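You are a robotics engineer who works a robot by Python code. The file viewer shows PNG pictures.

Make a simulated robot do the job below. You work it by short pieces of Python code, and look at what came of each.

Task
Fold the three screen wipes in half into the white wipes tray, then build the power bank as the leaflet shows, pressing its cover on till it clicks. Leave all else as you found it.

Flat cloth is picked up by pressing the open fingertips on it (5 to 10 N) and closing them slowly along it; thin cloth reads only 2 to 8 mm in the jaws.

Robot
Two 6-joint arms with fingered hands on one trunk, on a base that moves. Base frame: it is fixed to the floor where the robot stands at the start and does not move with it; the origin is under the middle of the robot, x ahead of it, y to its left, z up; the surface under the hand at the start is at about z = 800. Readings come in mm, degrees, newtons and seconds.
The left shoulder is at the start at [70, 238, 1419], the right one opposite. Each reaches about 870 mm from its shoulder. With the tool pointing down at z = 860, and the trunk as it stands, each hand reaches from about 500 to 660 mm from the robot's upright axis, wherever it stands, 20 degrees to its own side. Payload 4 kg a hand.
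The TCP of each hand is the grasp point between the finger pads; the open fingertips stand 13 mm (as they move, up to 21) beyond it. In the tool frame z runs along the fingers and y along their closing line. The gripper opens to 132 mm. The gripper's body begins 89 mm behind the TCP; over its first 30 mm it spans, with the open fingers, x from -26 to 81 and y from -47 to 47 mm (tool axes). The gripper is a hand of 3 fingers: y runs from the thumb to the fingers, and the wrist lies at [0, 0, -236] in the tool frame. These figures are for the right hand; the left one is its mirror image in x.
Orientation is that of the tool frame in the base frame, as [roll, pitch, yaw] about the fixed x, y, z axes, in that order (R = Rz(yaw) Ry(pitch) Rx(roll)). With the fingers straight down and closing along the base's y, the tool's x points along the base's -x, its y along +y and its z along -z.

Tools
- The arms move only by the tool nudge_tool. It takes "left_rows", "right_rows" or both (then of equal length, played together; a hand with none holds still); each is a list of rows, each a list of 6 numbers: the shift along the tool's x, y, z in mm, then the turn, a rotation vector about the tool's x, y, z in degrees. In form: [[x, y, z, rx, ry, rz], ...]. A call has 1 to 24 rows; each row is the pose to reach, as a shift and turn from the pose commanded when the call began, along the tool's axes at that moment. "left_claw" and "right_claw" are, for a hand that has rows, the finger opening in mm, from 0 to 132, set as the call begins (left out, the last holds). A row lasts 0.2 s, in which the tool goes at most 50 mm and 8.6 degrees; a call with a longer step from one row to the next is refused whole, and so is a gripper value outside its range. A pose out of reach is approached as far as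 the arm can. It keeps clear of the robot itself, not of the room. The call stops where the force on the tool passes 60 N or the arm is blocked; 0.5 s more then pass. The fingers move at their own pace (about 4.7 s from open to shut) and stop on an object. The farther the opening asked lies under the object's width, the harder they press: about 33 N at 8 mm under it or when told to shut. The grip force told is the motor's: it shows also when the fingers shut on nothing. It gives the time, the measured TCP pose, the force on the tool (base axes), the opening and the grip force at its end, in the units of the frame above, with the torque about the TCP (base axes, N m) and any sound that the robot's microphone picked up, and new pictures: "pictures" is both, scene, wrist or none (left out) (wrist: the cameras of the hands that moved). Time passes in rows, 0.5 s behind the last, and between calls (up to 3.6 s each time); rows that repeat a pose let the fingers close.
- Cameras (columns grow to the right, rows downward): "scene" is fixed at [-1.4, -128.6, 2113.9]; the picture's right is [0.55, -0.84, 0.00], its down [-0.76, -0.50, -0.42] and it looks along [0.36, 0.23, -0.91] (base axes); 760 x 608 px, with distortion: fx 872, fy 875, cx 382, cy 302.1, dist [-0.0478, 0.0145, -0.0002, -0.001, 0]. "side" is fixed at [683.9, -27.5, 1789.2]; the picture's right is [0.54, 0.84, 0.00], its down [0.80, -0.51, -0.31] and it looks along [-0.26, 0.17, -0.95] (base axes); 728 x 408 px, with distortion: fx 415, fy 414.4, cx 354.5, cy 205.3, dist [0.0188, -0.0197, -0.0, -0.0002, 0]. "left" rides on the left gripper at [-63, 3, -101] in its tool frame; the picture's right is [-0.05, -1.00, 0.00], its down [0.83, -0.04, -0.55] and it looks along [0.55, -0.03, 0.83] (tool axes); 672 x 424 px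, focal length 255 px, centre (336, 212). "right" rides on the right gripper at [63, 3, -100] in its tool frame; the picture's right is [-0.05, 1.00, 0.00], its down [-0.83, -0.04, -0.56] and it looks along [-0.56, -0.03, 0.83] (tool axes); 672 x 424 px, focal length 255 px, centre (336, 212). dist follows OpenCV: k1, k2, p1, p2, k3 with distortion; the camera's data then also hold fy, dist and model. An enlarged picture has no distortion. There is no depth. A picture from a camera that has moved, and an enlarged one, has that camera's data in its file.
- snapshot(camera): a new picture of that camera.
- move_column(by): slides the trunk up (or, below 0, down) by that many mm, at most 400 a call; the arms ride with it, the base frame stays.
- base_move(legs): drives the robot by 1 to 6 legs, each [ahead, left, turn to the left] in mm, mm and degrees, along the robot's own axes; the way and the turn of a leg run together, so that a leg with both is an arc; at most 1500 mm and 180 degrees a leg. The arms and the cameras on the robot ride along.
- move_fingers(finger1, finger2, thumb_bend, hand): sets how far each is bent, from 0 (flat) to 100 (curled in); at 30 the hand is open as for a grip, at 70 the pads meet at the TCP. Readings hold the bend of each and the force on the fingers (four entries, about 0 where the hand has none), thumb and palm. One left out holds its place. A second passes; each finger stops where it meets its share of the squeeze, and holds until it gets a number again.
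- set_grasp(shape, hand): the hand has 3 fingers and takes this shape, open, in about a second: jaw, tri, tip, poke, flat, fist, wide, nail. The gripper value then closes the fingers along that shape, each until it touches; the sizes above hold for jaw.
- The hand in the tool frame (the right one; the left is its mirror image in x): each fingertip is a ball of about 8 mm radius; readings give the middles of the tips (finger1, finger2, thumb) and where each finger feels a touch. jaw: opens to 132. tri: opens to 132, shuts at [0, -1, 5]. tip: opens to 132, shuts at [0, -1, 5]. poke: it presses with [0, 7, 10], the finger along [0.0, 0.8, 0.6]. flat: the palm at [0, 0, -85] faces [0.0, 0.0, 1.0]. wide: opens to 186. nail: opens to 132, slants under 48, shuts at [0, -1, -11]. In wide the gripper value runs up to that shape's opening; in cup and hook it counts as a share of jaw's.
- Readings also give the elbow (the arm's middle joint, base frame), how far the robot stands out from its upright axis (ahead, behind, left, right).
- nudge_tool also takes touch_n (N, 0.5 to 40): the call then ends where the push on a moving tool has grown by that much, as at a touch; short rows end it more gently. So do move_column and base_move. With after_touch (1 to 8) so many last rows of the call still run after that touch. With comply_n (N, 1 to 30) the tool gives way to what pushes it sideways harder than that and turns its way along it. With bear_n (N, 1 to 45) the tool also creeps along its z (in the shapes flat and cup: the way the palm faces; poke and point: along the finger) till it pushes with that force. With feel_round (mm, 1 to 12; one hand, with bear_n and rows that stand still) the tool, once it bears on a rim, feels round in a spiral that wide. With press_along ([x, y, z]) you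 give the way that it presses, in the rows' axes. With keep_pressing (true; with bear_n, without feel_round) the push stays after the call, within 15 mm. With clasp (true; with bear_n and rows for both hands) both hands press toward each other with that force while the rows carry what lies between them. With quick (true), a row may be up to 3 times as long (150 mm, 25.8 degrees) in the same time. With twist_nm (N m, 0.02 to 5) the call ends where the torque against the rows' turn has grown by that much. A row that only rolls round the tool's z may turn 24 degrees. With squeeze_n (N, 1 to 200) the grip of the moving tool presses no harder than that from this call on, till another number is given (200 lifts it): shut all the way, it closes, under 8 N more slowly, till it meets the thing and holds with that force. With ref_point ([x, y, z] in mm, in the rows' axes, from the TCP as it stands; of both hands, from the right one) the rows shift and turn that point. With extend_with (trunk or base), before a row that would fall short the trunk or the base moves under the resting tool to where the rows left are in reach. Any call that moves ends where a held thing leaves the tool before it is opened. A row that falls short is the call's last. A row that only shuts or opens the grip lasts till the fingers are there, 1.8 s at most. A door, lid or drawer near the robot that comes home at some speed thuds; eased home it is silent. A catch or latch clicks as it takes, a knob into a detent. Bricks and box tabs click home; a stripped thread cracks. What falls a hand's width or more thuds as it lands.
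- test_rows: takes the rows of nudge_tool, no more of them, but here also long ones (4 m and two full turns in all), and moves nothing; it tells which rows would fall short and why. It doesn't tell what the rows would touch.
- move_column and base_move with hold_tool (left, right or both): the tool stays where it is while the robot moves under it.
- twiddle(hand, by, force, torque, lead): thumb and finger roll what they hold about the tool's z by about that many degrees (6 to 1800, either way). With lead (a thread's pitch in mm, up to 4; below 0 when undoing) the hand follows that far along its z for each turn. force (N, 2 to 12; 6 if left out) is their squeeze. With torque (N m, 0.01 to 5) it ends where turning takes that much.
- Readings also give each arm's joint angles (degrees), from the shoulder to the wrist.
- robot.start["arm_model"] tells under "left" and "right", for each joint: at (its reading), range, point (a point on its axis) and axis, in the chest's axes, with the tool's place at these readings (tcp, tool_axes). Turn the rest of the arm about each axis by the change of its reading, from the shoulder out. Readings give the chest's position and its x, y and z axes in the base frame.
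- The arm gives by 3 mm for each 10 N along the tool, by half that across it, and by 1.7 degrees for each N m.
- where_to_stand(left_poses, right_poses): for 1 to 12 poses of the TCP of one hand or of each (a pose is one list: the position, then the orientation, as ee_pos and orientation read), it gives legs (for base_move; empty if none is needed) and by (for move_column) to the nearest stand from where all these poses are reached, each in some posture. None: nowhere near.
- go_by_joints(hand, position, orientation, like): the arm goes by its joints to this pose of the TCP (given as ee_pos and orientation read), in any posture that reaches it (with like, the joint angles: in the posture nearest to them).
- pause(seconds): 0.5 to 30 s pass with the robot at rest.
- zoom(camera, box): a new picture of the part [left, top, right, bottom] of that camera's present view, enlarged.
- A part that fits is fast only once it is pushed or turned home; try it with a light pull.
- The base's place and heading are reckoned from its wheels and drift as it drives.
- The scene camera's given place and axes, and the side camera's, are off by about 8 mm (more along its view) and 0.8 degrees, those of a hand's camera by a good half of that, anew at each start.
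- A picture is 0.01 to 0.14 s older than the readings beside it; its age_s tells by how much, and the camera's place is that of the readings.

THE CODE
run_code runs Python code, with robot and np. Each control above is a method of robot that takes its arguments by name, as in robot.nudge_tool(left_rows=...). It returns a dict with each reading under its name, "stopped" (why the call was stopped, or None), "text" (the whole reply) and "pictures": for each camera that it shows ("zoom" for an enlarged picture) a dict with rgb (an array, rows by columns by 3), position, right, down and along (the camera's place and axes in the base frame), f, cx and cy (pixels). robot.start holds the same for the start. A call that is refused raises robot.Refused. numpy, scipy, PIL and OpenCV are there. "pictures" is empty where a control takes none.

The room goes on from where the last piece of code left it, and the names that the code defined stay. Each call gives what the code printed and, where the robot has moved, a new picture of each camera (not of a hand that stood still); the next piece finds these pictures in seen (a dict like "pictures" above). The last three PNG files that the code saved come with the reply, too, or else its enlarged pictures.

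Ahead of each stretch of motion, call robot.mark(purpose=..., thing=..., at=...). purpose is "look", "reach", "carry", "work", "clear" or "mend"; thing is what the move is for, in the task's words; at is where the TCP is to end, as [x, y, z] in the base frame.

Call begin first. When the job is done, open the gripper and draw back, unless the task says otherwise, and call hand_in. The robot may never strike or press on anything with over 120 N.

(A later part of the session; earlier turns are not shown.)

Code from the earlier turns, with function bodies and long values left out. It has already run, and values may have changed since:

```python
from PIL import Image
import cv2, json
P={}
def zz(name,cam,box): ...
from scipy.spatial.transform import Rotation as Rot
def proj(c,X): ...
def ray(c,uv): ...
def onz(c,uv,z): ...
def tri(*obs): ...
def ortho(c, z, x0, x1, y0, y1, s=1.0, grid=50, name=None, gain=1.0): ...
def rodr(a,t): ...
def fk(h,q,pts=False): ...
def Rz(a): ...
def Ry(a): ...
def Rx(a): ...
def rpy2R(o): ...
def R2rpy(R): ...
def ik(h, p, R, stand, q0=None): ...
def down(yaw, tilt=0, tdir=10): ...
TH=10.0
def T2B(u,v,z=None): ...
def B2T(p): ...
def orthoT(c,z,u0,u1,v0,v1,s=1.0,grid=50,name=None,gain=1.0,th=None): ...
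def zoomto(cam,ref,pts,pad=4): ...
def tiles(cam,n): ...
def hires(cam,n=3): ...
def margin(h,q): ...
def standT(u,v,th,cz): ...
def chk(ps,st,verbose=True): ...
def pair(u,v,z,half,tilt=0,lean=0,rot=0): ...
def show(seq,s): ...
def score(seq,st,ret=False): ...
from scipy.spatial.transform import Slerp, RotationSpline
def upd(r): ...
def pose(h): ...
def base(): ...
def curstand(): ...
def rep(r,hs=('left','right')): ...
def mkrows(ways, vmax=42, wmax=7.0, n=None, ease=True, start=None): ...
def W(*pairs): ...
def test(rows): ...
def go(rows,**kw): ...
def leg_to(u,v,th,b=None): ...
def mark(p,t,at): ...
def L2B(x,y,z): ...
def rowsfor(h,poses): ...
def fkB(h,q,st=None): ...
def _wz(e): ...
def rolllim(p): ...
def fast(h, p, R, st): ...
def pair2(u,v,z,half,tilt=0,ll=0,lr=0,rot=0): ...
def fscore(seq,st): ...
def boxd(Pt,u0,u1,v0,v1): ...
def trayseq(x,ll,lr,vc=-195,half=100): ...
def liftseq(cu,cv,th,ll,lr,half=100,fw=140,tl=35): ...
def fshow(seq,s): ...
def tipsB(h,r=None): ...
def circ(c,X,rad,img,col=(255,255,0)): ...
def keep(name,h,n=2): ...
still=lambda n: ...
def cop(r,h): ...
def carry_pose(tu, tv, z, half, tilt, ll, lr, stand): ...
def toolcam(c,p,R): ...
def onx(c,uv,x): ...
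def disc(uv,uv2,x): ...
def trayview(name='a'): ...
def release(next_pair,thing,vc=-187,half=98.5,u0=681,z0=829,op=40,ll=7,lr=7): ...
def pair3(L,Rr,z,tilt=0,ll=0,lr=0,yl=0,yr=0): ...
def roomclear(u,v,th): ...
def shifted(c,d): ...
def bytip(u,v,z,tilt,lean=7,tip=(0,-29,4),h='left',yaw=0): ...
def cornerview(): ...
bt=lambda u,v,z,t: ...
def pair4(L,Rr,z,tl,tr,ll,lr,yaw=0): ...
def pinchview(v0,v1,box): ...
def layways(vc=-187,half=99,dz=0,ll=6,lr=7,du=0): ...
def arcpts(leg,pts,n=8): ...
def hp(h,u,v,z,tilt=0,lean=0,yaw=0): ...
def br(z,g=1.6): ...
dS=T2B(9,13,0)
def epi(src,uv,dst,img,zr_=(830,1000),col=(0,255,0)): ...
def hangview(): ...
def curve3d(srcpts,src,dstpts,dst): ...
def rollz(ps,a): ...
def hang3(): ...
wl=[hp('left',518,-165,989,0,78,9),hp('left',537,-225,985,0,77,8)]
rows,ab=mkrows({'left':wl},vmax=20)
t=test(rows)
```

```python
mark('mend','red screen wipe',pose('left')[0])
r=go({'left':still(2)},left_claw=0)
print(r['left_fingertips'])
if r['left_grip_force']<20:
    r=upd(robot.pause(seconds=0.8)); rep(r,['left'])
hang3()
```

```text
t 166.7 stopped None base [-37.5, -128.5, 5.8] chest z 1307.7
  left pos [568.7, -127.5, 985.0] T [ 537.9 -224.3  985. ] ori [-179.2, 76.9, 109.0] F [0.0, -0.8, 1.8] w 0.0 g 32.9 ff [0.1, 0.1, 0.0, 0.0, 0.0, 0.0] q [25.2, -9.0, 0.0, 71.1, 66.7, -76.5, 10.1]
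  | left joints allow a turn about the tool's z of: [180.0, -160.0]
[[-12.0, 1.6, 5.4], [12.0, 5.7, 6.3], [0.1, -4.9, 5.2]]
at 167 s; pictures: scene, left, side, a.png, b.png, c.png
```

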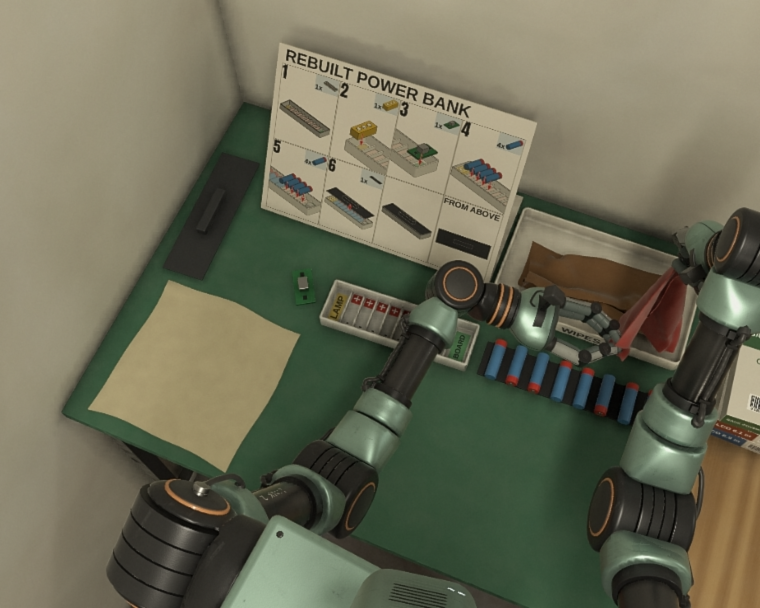

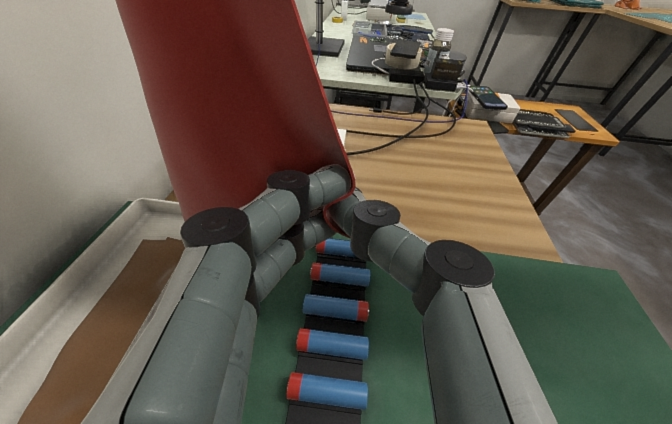

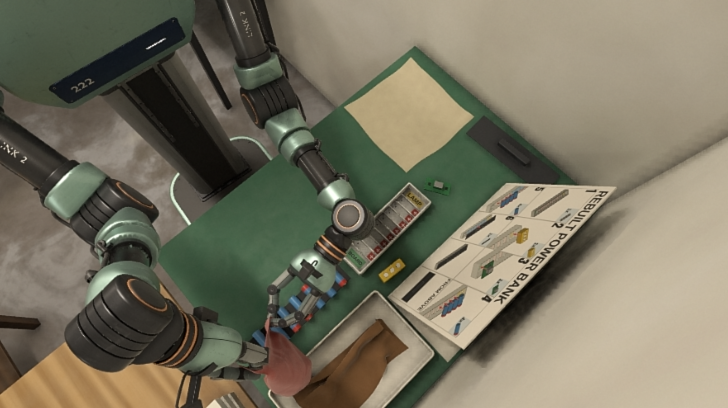

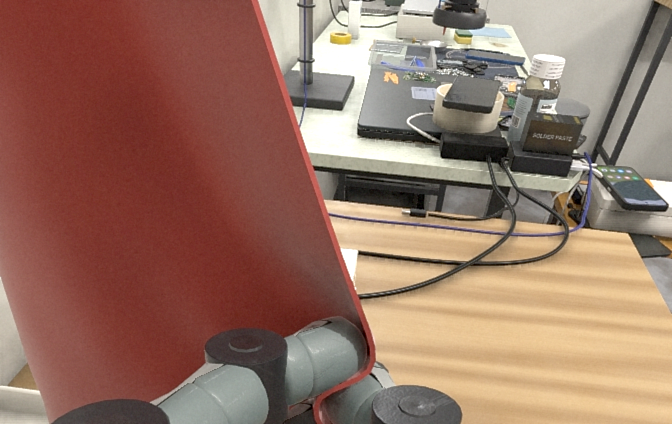

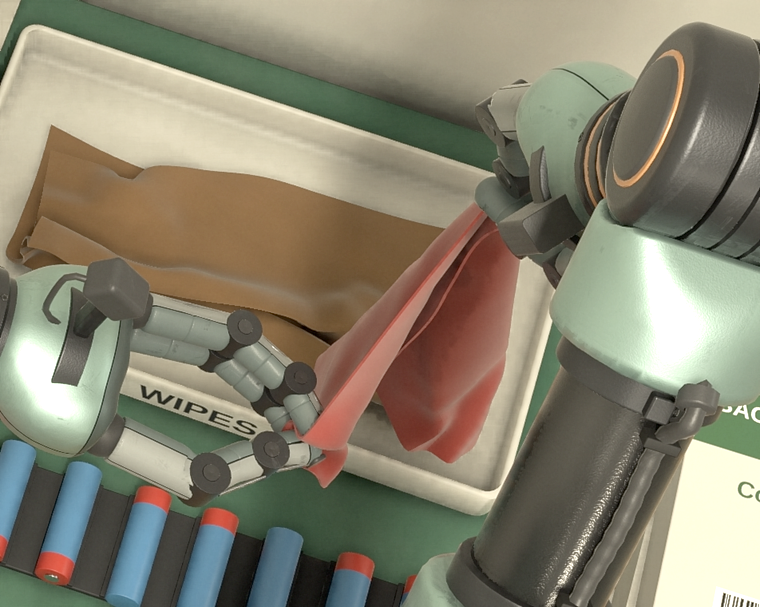

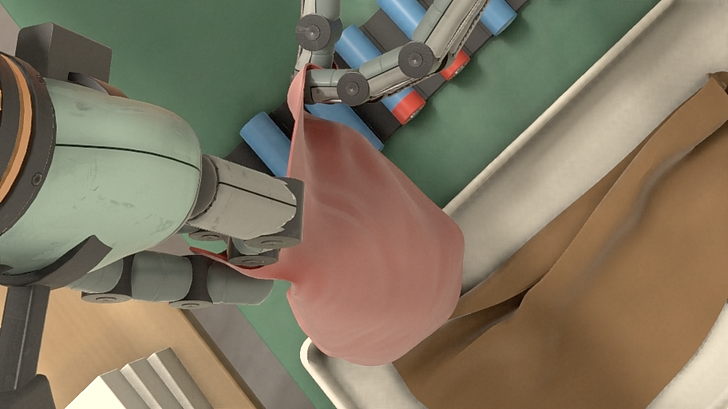

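```python
P['zl']=robot.zoom(camera='left',box=[270,140,410,260])['pictures']['zoom']; Image.fromarray(br(P['zl'],1.5)).save('a.png')
P['zs']=robot.zoom(camera='scene',box=[590,315,660,375])['pictures']['zoom']; Image.fromarray(br(P['zs'],1.3)).save('b.png')
P['zd']=robot.zoom(camera='side',box=[255,305,305,345])['pictures']['zoom']; Image.fromarray(br(P['zd'],1.3)).save('c.png')
for k in ['zl','zs','zd']:
    print(k,P[k]['rgb'].shape, proj(P[k],tipsB('left')))
```

```text
zl (424, 672, 3) [[314.5 130.8]
 [278.6 277. ]
 [357.8 213.8]]
zs (607, 760, 3) [[230.9 183.5]
 [163.1 216.2]
 [182.7 253.4]]
zd (409, 728, 3) [[292.4 169. ]
 [348.7 169.6]
 [289.  135.7]]
at 169 s; pictures: a.png, b.png, c.png
```

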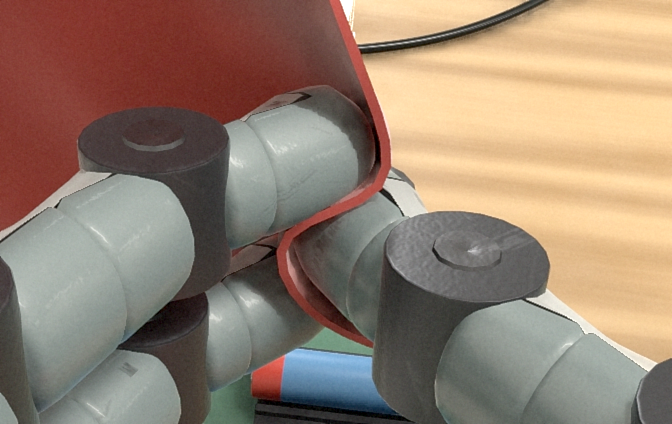

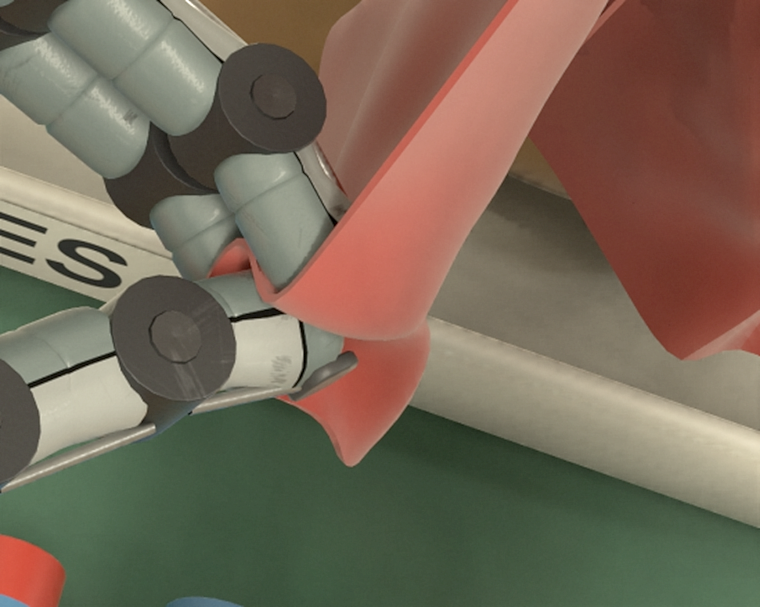

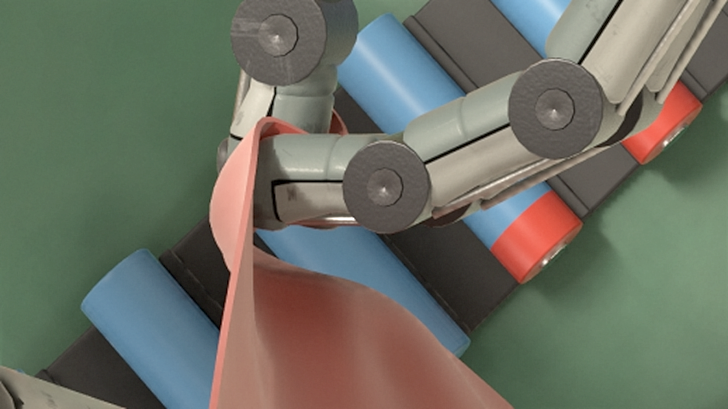

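```python
P['zr']=robot.zoom(camera='right',box=[130,60,540,380])['pictures']['zoom']; Image.fromarray(br(P['zr'],1.4)).save('a.png')
P['zs2']=robot.zoom(camera='scene',box=[600,215,740,375])['pictures']['zoom']; Image.fromarray(br(P['zs2'],1.3)).save('b.png')
P['zd2']=robot.zoom(camera='side',box=[230,320,330,400])['pictures']['zoom']; Image.fromarray(br(P['zd2'],1.3)).save('c.png')
p,R=pose('right'); print(Rz(-TH)@R)
print('left tcp in right tool',R.T@(pose('left')[0]-p), 'down in tool',R.T@np.array([0,0,-1.]))
print(proj(P['zr'],np.array([pose('left')[0],p])))
```

```text
[[ 0.8 -0.5  0.4]
 [-0.6 -0.8  0.1]
 [ 0.2 -0.4 -0.9]]
left tcp in right tool [-111.7   56.3  130.9] down in tool [-0.2  0.4  0.9]
[[410.8 218.1]
 [338.3 190.7]]
at 169 s; pictures: a.png, b.png, c.png
```

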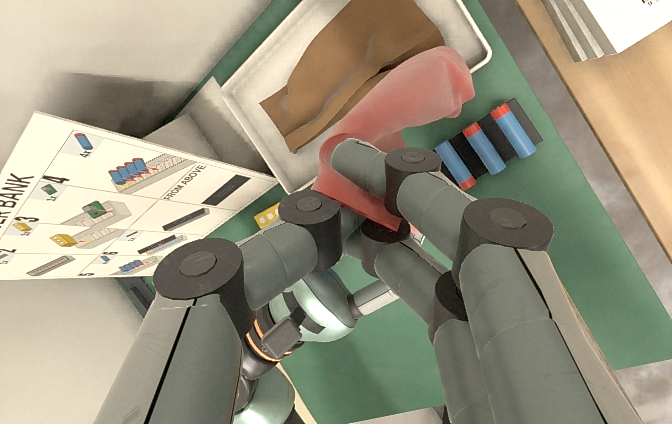

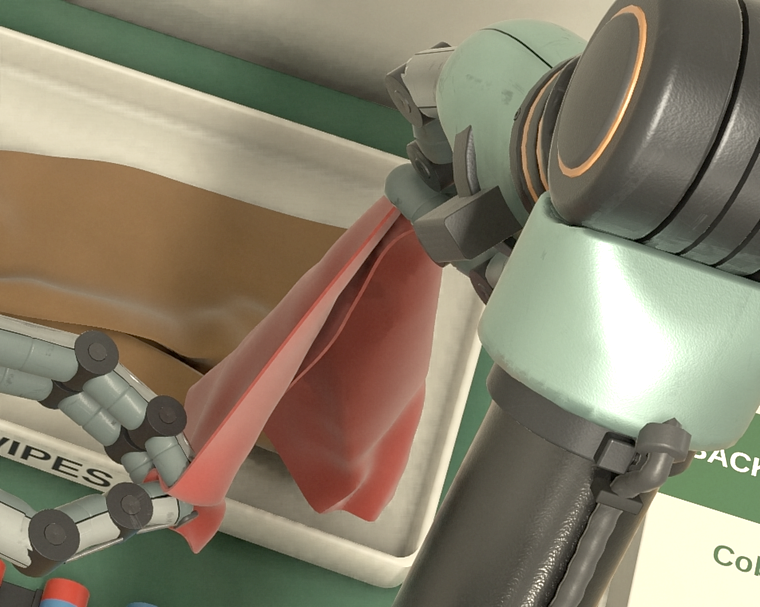

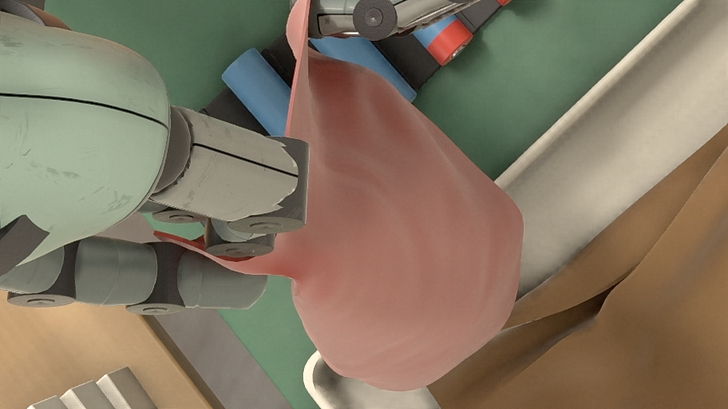

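```python
P['zr']=robot.zoom(camera='right',box=[290,80,450,240])['pictures']['zoom']; Image.fromarray(br(P['zr'],1.2)).save('a.png')
P['zs2']=robot.zoom(camera='scene',box=[640,235,720,325])['pictures']['zoom']; Image.fromarray(br(P['zs2'],1.5)).save('b.png')
P['zd2']=robot.zoom(camera='side',box=[240,345,300,395])['pictures']['zoom']; Image.fromarray(br(P['zd2'],1.5)).save('c.png')
for k in ['zr','zs2','zd2']:
    c=P[k] if k=='zr' else shifted(P[k],dS if k=='zs2' else T2B(-1,6,0))
    print(k,proj(c,tipsB('right')))
print(sorted(P.keys()))
```

```text
zr [[273.4 248.5]
 [229.5 379.5]
 [265.  325.7]]
zs2 [[488.8 195.5]
 [359.7 220.1]
 [433.2 220.2]]
zd2 [[240.7 266.2]
 [278.6 111.4]
 [239.9 185. ]]
['B1_left', 'B1_right', 'B2_left', 'B3_left', 'B4_left', 'C1_left', 'C1_right', 'C2_left', 'C3_left', 'C4_left', 'C4_right', 'C5_right', 'C6_right', 'C7_right', 'H0_left', 'H0_right', 'H0_scene', 'H0_side', 'H1_left', 'H1_right', 'H1_scene', 'H1_side', 'H2_left', 'H2_right', 'H2_scene', 'H2_side', 'R1_left', 'R1_right', 'T1_left', 'T1_right', 'T2_left', 'T2_right', 'a', 'b', 'c', 'case_l', 'cells_r', 'cover_s', 'l1', 'l2', 'l3', 's1', 's2', 's3', 'start_left', 'start_right', 'start_scene', 'start_side', 'tips48_left', 'tips48_right', 'tmpl', 'tmpr', 'za', 'zb', 'zc', 'zd', 'zd2', 'zl', 'zr', 'zs', 'zs2']
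at 169 s; pictures: a.png, b.png, c.png
```

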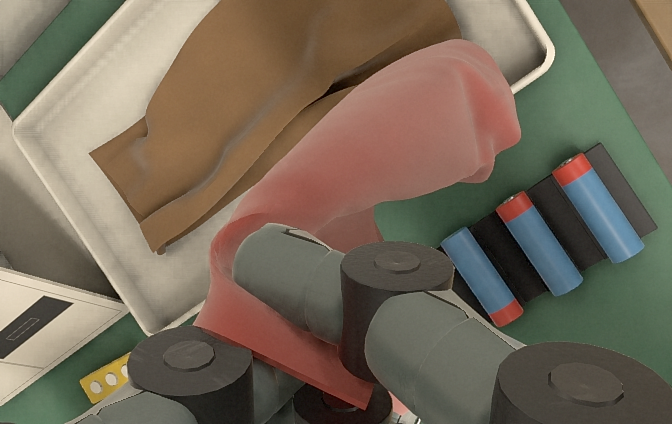

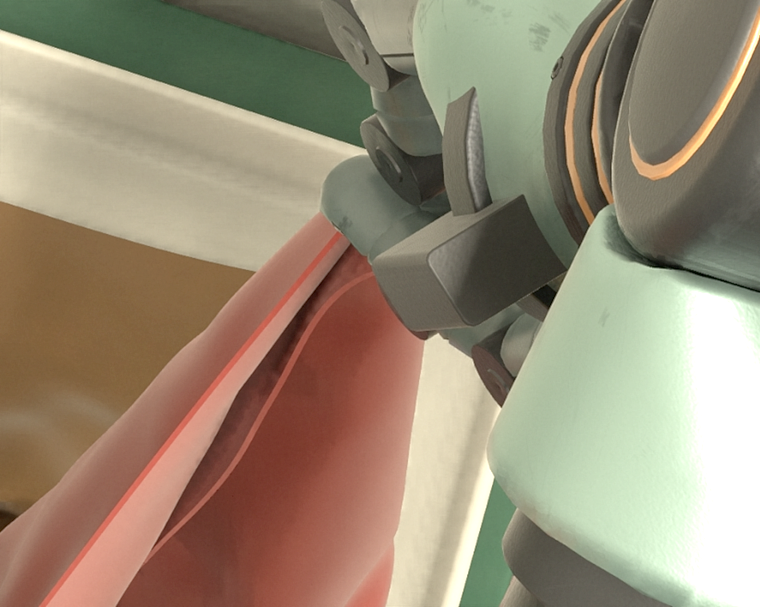

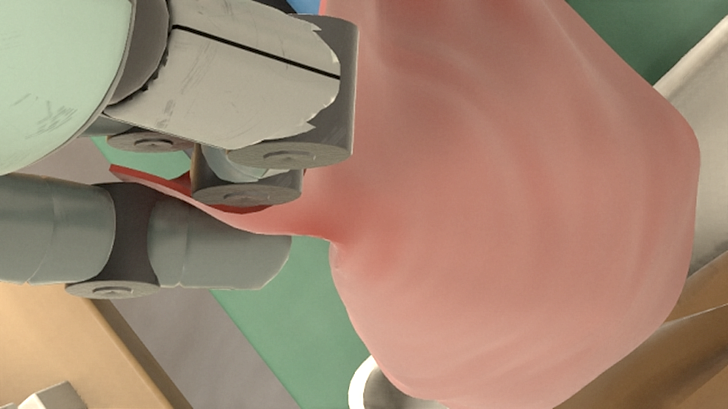

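```python
ims=[]
for k in ['C4_right','C5_right','C6_right','C7_right']:
    c=P[k]; p,R=c['tool']; print(k,B2T(p),(Rz(-TH)@R)[:,0],c['rgb'].shape)
    h,w=c['rgb'].shape[:2]; s=w/672
    im=c['rgb'][int(60*s):int(330*s),int(190*s):int(500*s)]
    ims.append(cv2.resize(br({'rgb':im},1.3),(620,540)))
Image.fromarray(np.vstack([np.hstack(ims[:2]),np.hstack(ims[2:])])).save('a.png')
```

```text
C4_right [ 523.4 -245.5  867.1] [0.3 1.  0.2] (1272, 2016, 3)
C5_right [ 679.2 -232.8  832.1] [-0.1  1.   0.1] (1272, 2016, 3)
C6_right [ 698.9 -284.4  835.7] [-0.1  1.   0.1] (1272, 2016, 3)
C7_right [ 737.  -281.8  837.5] [-0.1  1.   0.1] (1272, 2016, 3)
at 169 s; pictures: a.png
```

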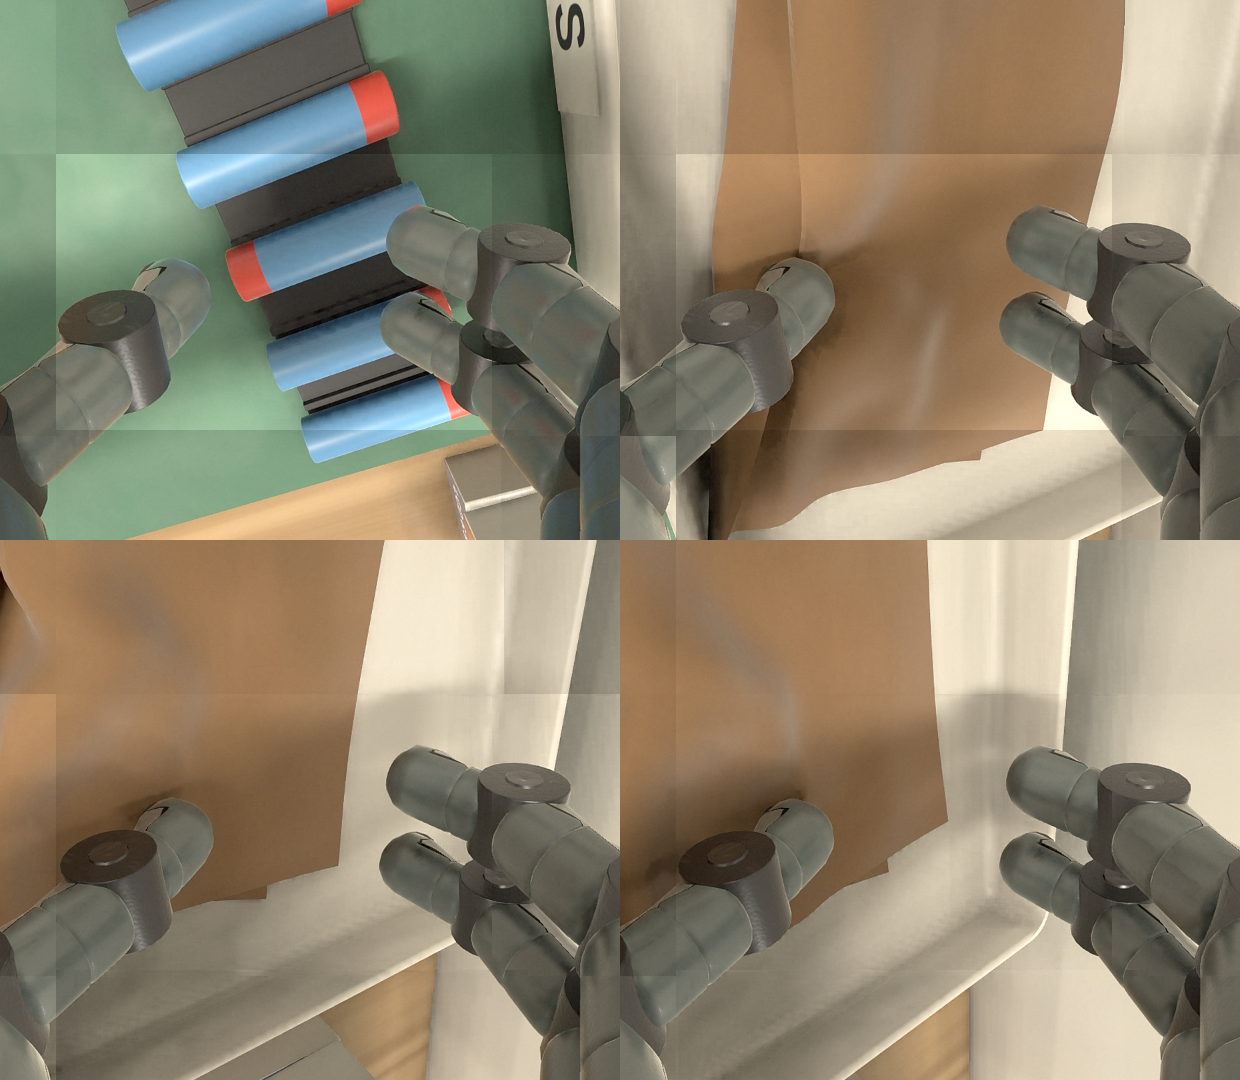

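```python
p,R=pose('right')
sd=shifted(P['zd2'],T2B(-1,6,0)); sc=shifted(P['zs2'],dS); rc=P['zr']
def intool(X): return R.T@(X-p)
for a,b in [((372,405),(112,168)),((200,322),(335,243)),((200,322),(270,233)),((280,360),(200,205))]:
    X,e=tri((rc,a),(sd,b)); print(a,b,intool(X),np.round(e,1))
# rays of the right cam drawn in the side and scene pictures
imd=br(P['zd2'],1.3).copy(); ims=br(P['zs2'],1.4).copy()
for uv,col in [((372,405),(0,255,0)),((200,322),(0,0,255)),((212,250),(255,255,0)),((250,215),(0,255,255))]:
    o,d=ray(rc,uv); pts=np.array([o+d*s for s in range(70,200,10)])
    for cam,im in [(sd,imd),(sc,ims)]:
        for i,q in enumerate(proj(cam,pts)): cv2.circle(im,(int(q[0]),int(q[1])),4 if i%5==3 else 2,col,-1)
    print(uv,[intool(x).round(0).tolist() for x in pts[3::5]])
Image.fromarray(imd).save('b.png'); Image.fromarray(ims).save('c.png')
z=robot.zoom(camera='right',box=[280,130,390,240])['pictures']['zoom']; P['zr3']=z; Image.fromarray(br(z,1.5)).save('a.png')
```

```text
(372, 405) (112, 168) [ -2.8  18.2 -17.5] [1.3 1.3]
(200, 322) (335, 243) [  5.8 -10.8   4.1] [6.1 6.1]
(200, 322) (270, 233) [ 8.8 -8.1 -7.8] [2.2 2.2]
(280, 360) (200, 205) [  3.4   4.1 -11.7] [2.2 2.2]
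(372, 405) [[0.0, 18.0, -23.0], [-30.0, 25.0, 15.0]]
(200, 322) [[11.0, -7.0, -15.0], [-15.0, -11.0, 27.0]]
(212, 250) [[20.0, -4.0, -10.0], [-1.0, -8.0, 35.0]]
(250, 215) [[24.0, 1.0, -8.0], [5.0, 1.0, 38.0]]
at 169 s; pictures: b.png, c.png, a.png
```

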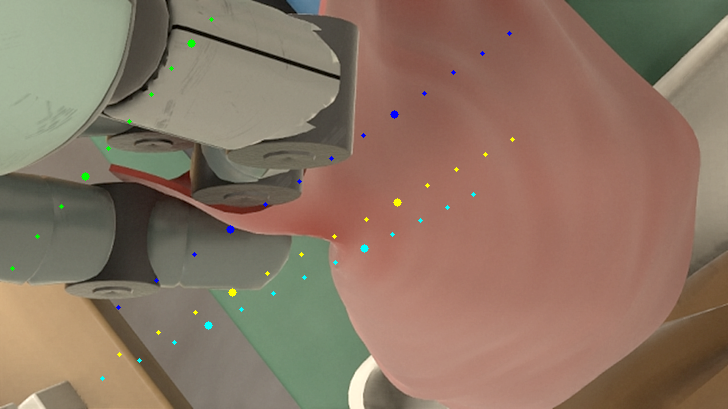

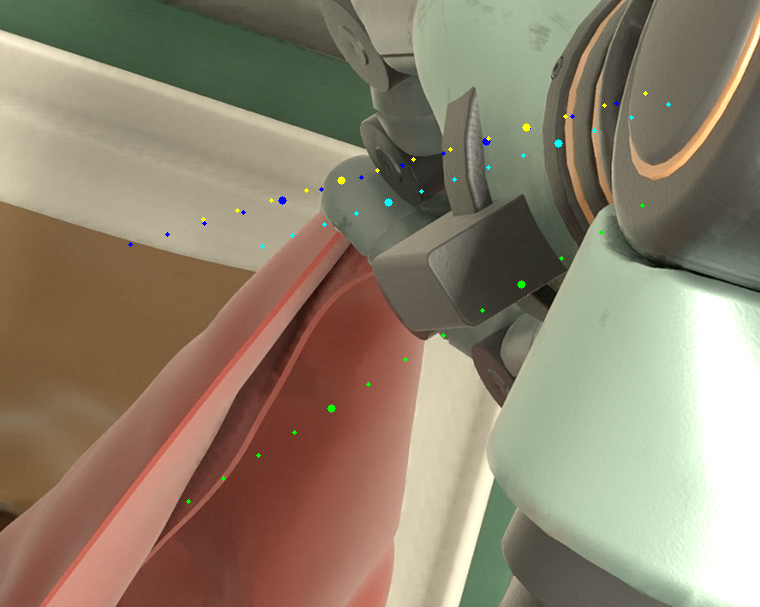

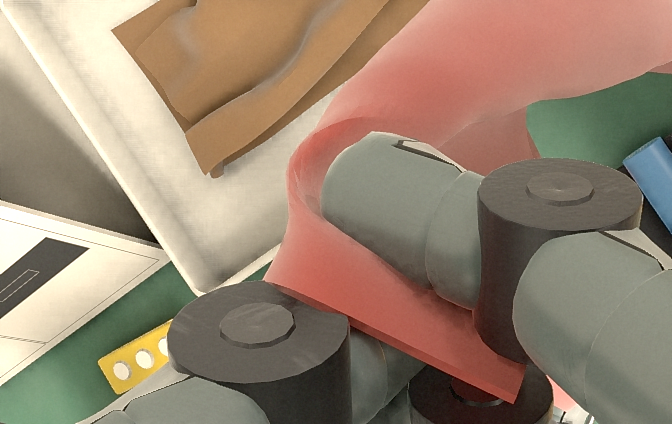

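```python
def rp(u,z,tilt,ll,lr,vL=-114,vR=-296,dzl=8,dul=0,roll=80):
    return {'left':hp('left',u+dul,vL,z+dzl,tilt,ll,0),'right':rollz(hp('right',u,vR,z,tilt,lr,0),roll)}
for cz,seq in [(1307.7,[rp(625,1165,35,25,14)]),(1202,[rp(625,1060,35,25,14),rp(700,985,45,22,10),rp(770,925,55,18,8),rp(730,875,42,18,8),rp(672,843,26,18,8)])]:
    print(cz); fshow(seq,(-59.3,-120,-4.2,cz))
print(roomclear(-59.3,-120,-4.2))
```

```text
1307.7
    [('l', array([ 49.2, -15.1,  89.6, 101.4,   2.8])), ('r', array([ 51.8,  -7. ,  86.7, 103.9,   5.1]))]
1202
    [('l', array([ 49.3, -15.1,  89.5, 101.5,   2.8])), ('r', array([ 51.9,  -7. ,  86.7, 104. ,   5. ]))]
    [('l', array([ 45.7, -13.5,  75.6,  75.4,   3.3])), ('r', array([47.7, -8.3, 73.1, 76.6,  9.1]))]
    [('l', array([ 49.4, -12.1,  52.6,  46.7,   5.8])), ('r', array([51.8, -7.8, 48.5, 46. ,  4.7]))]
    [('l', array([ 47.3, -12.3,  54.1,  58.5,   5. ])), ('r', array([50.1, -7.9, 49.7, 58.4,  5.1]))]
    [('l', array([ 45.9, -12.7,  57.1,  75.3,   4.2])), ('r', array([49.1, -8. , 52.3, 75.8,  5.9]))]
32.57807896581303
at 169 s; pictures: none, as the robot has not moved
```

```python
tg=rp(625,1165,35,25,14)
pL,RL=pose('left'); pR,RR=pose('right')
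d0=pL-pR; d1=tg['left'][0]-tg['right'][0]
ax=np.cross(d0,d1); an=np.arccos(d0@d1/np.linalg.norm(d0)/np.linalg.norm(d1)); ax/=np.linalg.norm(ax)
sl=Slerp([0,1],Rot.from_matrix([RL,tg['left'][1]])); sr=Slerp([0,1],Rot.from_matrix([RR,tg['right'][1]]))
seq=[]
for s in np.linspace(0,1,7)[1:]:
    pr=pR+(tg['right'][0]-pR)*s
    d=rodr(ax,an*s)@d0/np.linalg.norm(d0)*(np.linalg.norm(d0)*(1-s)+np.linalg.norm(d1)*s-5*np.sin(np.pi*s))
    seq.append({'left':(pr+d,sl(s).as_matrix()),'right':(pr,sr(s).as_matrix())})
fshow(seq,(-59.3,-120,-4.2,1307.7))
rows,ab=mkrows(W(*seq),vmax=24,wmax=5); print(len(rows['left']))
t=test(rows)
if 'every row' in t['text']:
    mark('mend','red screen wipe',tg['left'][0])
    r=go(rows)
    r=upd(robot.pause(seconds=3))
    P['zs']=robot.zoom(camera='scene',box=[540,160,760,380])['pictures']['zoom']; Image.fromarray(br(P['zs'],1.3)).save('b.png')
    P['zd']=robot.zoom(camera='side',box=[220,280,420,408])['pictures']['zoom']; Image.fromarray(br(P['zd'],1.3)).save('c.png')
```

```text
[('l', array([26.5, -7.3, 77.7, 79.7,  3.9])), ('r', array([ 53.5, -14. ,  84.1, 111.5,   1.2]))]
    [('l', array([28.3, -6.2, 84.8, 84.3,  5.6])), ('r', array([ 53. , -13. ,  85.1, 110. ,   2. ]))]
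    [('l', array([31.8, -6.3, 89.6, 89.5,  6.5])), ('r', array([ 52.5, -11.8,  85.9, 108.5,   2.8]))]
    [('l', array([36.8, -7.8, 92. , 94.8,  6.4])), ('r', array([ 52.1, -10.4,  86.5, 106.9,   3.5]))]
    [('l', array([ 42.7, -10.9,  92.1,  99.2,   5.1])), ('r', array([ 51.9,  -8.7,  86.8, 105.4,   4.3]))]
    [('l', array([ 49.2, -15.1,  89.6, 101.4,   2.8])), ('r', array([ 51.8,  -7. ,  86.7, 103.9,   5.1]))]
14
test: every row is in reach
left fingertips at the last pose, as now bent (base frame): [[638.0, -17.0, 1174.0], [644.0, 6.0, 1168.0], [634.0, -6.0, 1166.0]]
right fingertips at the last pose, as now bent (base frame): [[681.0, -182.0, 1167.0], [657.0, -182.0, 1158.0], [669.0, -185.0, 1164.0]]
t 171.9 stopped None base [-37.5, -128.5, 5.8] chest z 1307.7
  left pos [634.8, -3.8, 1172.7] T [ 624.5 -114.  1172.7] ori [142.4, 20.3, 85.3] F [-0.2, 0.1, 0.2] w 0.0 g 32.9 ff [0.0, 0.1, 0.0, 0.0, 0.0, 0.0] q [48.5, -15.1, 0.0, 92.1, 7.7, -102.9, 8.8]
  right pos [667.0, -183.4, 1165.1] T [ 625.  -296.4 1165.1] ori [-172.8, -36.4, 21.6] F [-0.7, 1.5, -0.3] w 0.0 g 33.3 ff [0.0, 0.0, 0.1, 0.1, 0.0, 0.1] q [51.5, -7.8, 0.0, 88.3, 9.2, -105.3, 81.6]
  | left joints allow a turn about the tool's z of: [180.0, -160.0]
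  | right joints allow a turn about the tool's z of: [90.0, -250.0]
at 175 s; pictures: scene, right, left, side, b.png, c.png
```

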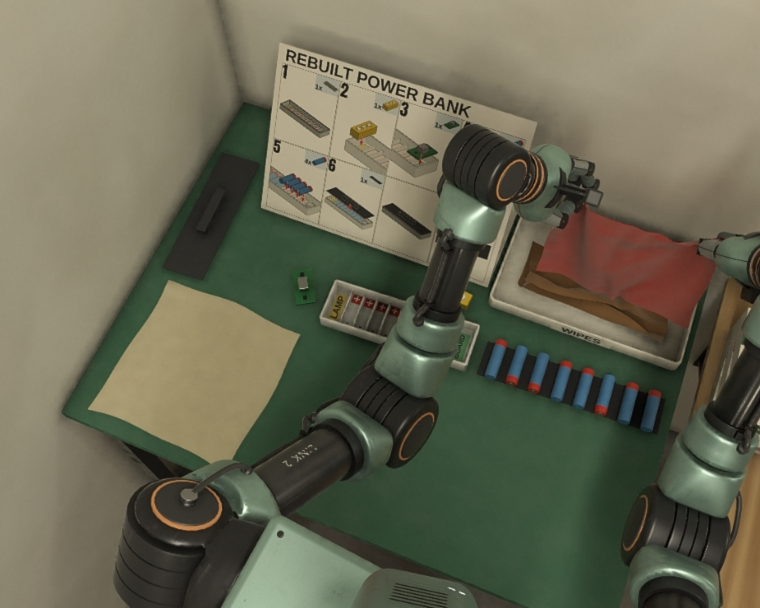

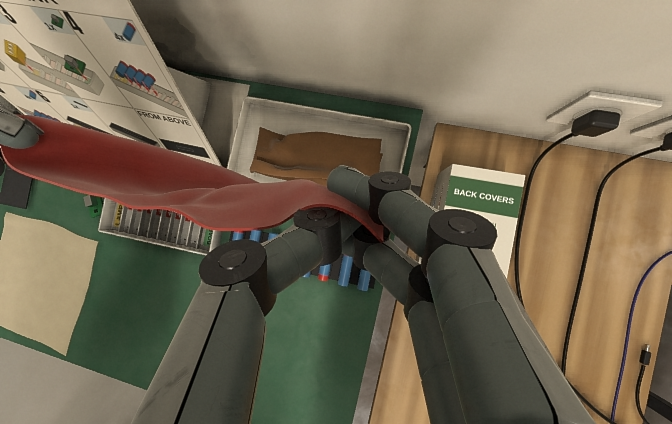

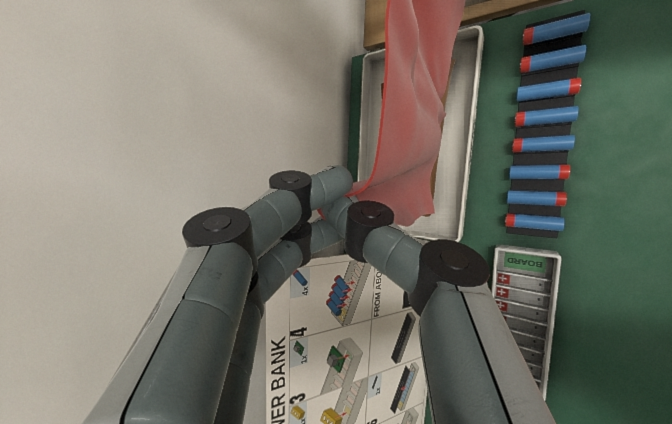

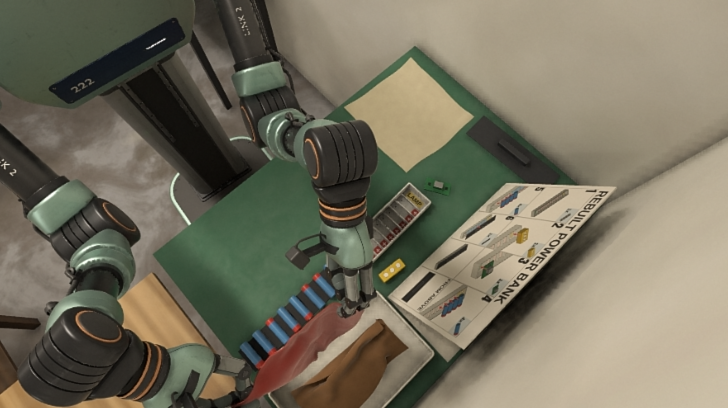

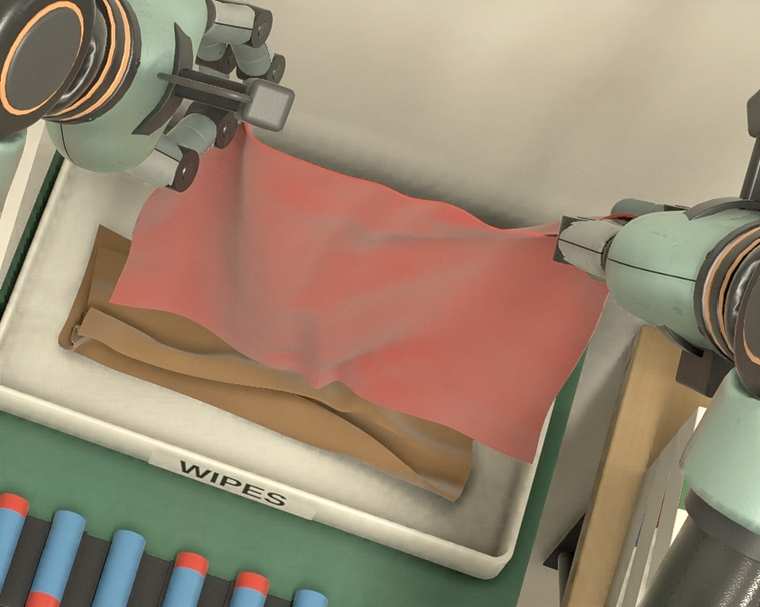

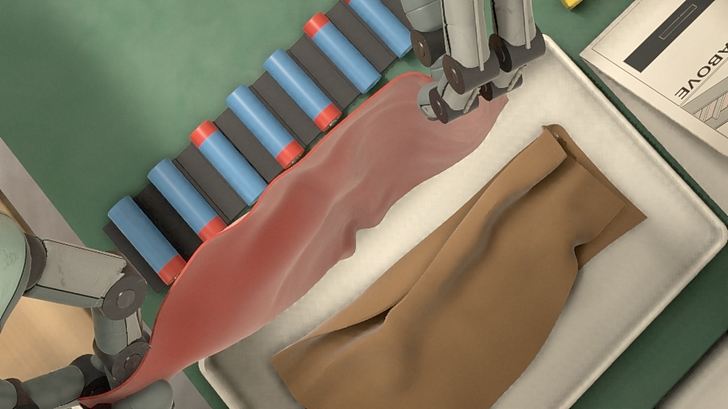

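```python
P['zs']=robot.zoom(camera='scene',box=[520,180,740,350])['pictures']['zoom']; Image.fromarray(br(P['zs'],1.3)).save('b.png')
P['zd']=robot.zoom(camera='side',box=[220,280,420,408])['pictures']['zoom']; Image.fromarray(br(P['zd'],1.3)).save('c.png')
P['zl']=robot.zoom(camera='left',box=[290,0,560,260])['pictures']['zoom']; Image.fromarray(br(P['zl'],1.3)).save('a.png')
```

```text
at 180 s; pictures: b.png, c.png, a.png
```

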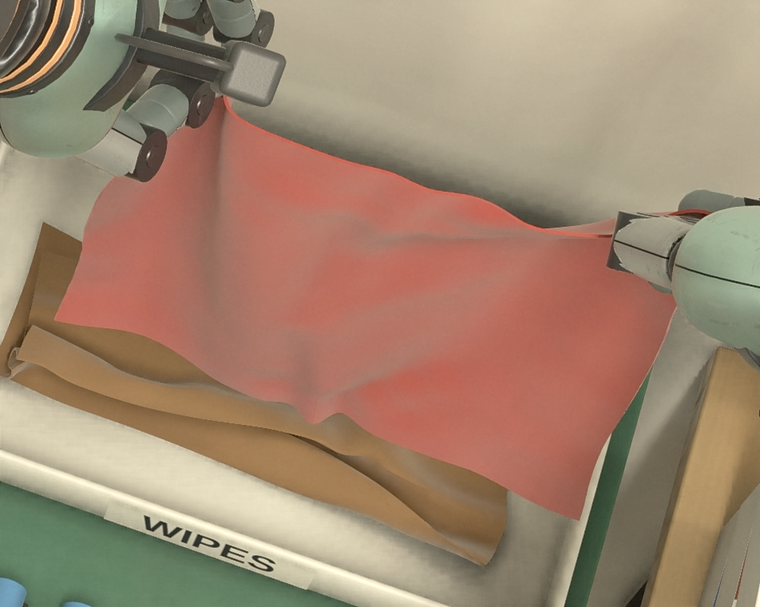

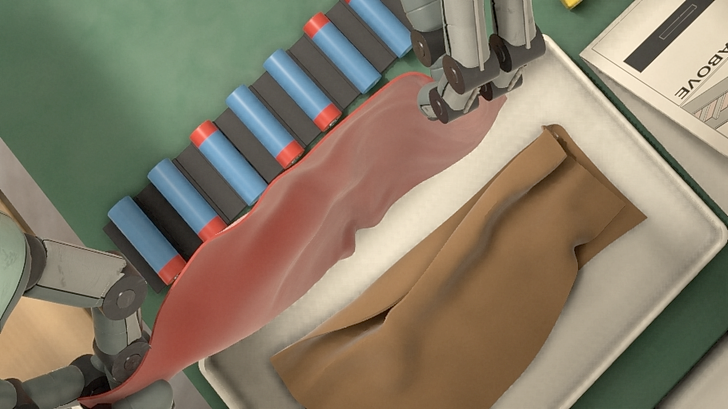

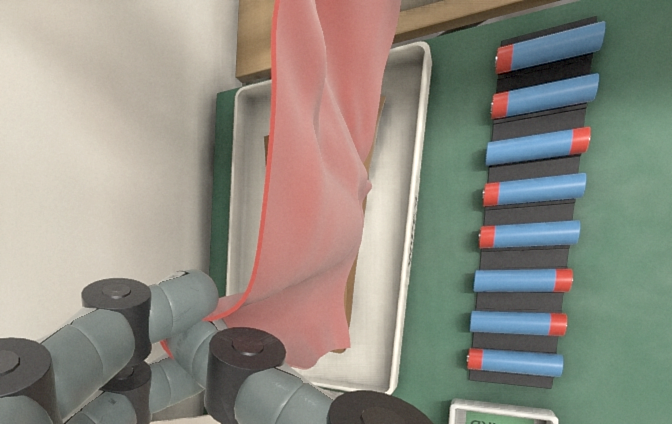

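```python
sc=shifted(P['zs'],dS); sd=shifted(P['zd'],T2B(-1,6,0)); lc=P['zl']
for nm,obs in [('BL',[(sc,(55,319)),(lc,(350,347))]),('BL2',[(sc,(55,319)),(sd,(507,97))]),('mid',[(sc,(316,423)),(lc,(371,187))]),('mid2',[(sc,(316,423)),(sd,(347,258))]),('BR',[(sc,(580,520)),(sd,(170,378))])]:
    X,e=tri(*obs); print(nm,B2T(X),np.round(e,1))
for z in [920,930,940]: print(z,B2T(onz(sc,(580,520),z)),B2T(onz(sc,(55,319),z)))
print('TR',[B2T(x) for x in tipsB('right')],'TL',[B2T(x) for x in tipsB('left')])
trayview('a')
```

```text
BL [628.8 -88.1 950.3] [1.5 1.5]
BL2 [636.5 -86.4 936. ] [2.8 2.8]
mid [ 632.4 -207.9  932.8] [3.8 3.8]
mid2 [ 640.3 -216.1  922.6] [3.9 3.9]
BR [ 621.8 -329.4  957.9] [3.9 3.9]
920 [ 641.8 -332.4  920. ] [645.  -88.8 920. ]
930 [ 636.3 -330.6  930. ] [639.5 -89.  930. ]
940 [ 630.8 -328.8  940. ] [633.9 -89.2 940. ]
TR [array([ 638.1, -296.7, 1168.7]), array([ 614.7, -294.1, 1157.6]), array([ 626.5, -299.4, 1164.7])] TL [array([ 624.3, -127.3, 1173.6]), array([ 629.9, -104.9, 1165.7]), array([ 625.6, -115.8, 1170.2])]
at 183 s; pictures: a.png
```

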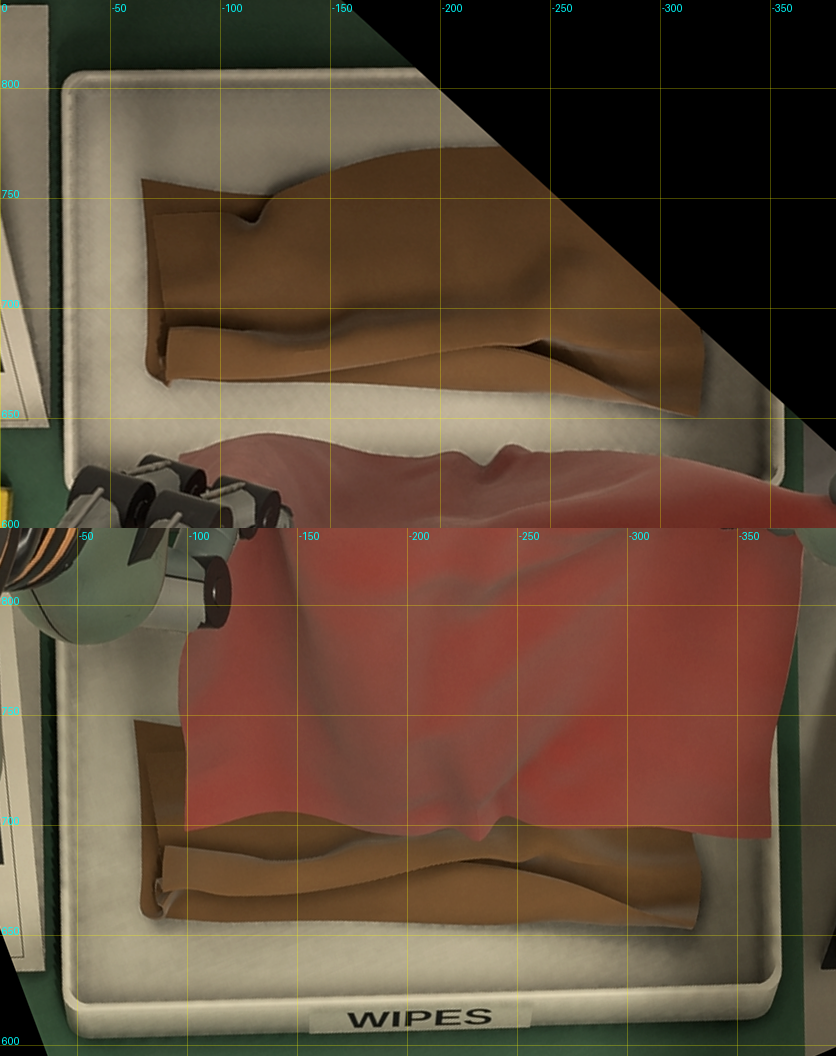

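```python
kw=dict(vL=-95,vR=-277,dzl=4)
seq=[rp(636,1044,35,22,14,**kw),rp(660,1021,38,21,12,**kw),rp(702,978,44,18,10,**kw),rp(752,926,50,16,8,**kw)]
fshow(seq,(-59.3,-120,-4.2,1202))
mark('work','red screen wipe',(seq[-1]['left'][0]+seq[-1]['right'][0])/2)
r=upd(robot.move_column(by=-105)); rep(r)
rows,ab=mkrows(W(*seq),vmax=15,wmax=4); print(len(rows['left']))
t=test(rows)
if 'every row' in t['text']:
    r=go(rows)
    P['zs']=robot.zoom(camera='scene',box=[490,190,730,370])['pictures']['zoom']; Image.fromarray(br(P['zs'],1.3)).save('b.png')
    P['zd']=robot.zoom(camera='side',box=[250,280,450,408])['pictures']['zoom']; Image.fromarray(br(P['zd'],1.3)).save('c.png')
```

```text
[('l', array([ 48.3, -13.4,  88.1,  99.6,   4.2])), ('r', array([ 51.3,  -9.7,  83.6, 100.3,   6.8]))]
    [('l', array([ 47. , -13.1,  84.1,  91.7,   4.1])), ('r', array([ 50. , -10.4,  79.6,  92.2,   7.7]))]
    [('l', array([ 45.3, -13. ,  75.5,  76.1,   3.7])), ('r', array([ 48.3, -10.6,  70.8,  75.8,   7. ]))]
    [('l', array([ 47.4, -11.6,  58.9,  55.9,   5.8])), ('r', array([ 51. , -10.1,  52.7,  54.3,   6.1]))]
t 185.3 stopped None base [-37.5, -128.5, 5.8] chest z 1202.9
  left pos [634.5, -4.2, 1068.6] T [ 624.1 -114.3 1068.6] ori [142.3, 20.3, 85.3] F [-0.2, 0.0, 0.1] w 0.0 g 33.5 ff [0.0, 0.1, 0.0, 0.0, 0.0, 0.0] q [48.6, -15.1, 0.0, 92.0, 7.7, -102.9, 8.9]
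  right pos [666.6, -183.0, 1061.2] T [ 624.7 -296.  1061.2] ori [-172.8, -36.4, 21.5] F [-0.6, 1.4, -0.2] w 0.0 g 33.1 ff [0.0, 0.0, 0.0, 0.0, 0.0, 0.0] q [51.7, -7.8, 0.0, 88.3, 9.2, -105.3, 81.6]
15
test: every row is in reach
left fingertips at the last pose, as now bent (base frame): [[762.0, 24.0, 929.0], [762.0, 48.0, 926.0], [759.0, 36.0, 927.0]]
right fingertips at the last pose, as now bent (base frame): [[801.0, -139.0, 932.0], [781.0, -140.0, 915.0], [792.0, -145.0, 925.0]]
t 189.0 stopped None base [-37.5, -128.5, 5.8] chest z 1202.9
  left pos [757.5, 37.0, 928.3] T [752.4 -95.1 928.3] ori [129.2, 10.2, 87.3] F [0.2, -0.1, -0.5] w 0.0 g 32.6 ff [0.0, 0.1, 0.1, 0.1, 0.0, 0.0] q [46.2, -11.3, 0.0, 61.8, 2.0, -57.6, 0.6]
  right pos [789.0, -141.8, 924.9] T [ 752.4 -276.7  924.9] ori [175.9, -50.5, 26.0] F [-0.5, 1.5, -0.4] w 0.0 g 33.3 ff [0.0, 0.0, 0.1, 0.0, 0.1, 0.0] q [49.5, -10.7, 0.0, 55.6, 1.0, -55.3, 76.3]
  | left joints allow a turn about the tool's z of: [170.0, -170.0]
  | right joints allow a turn about the tool's z of: [90.0, -240.0]
at 189 s; pictures: scene, right, left, side, b.png, c.png
```

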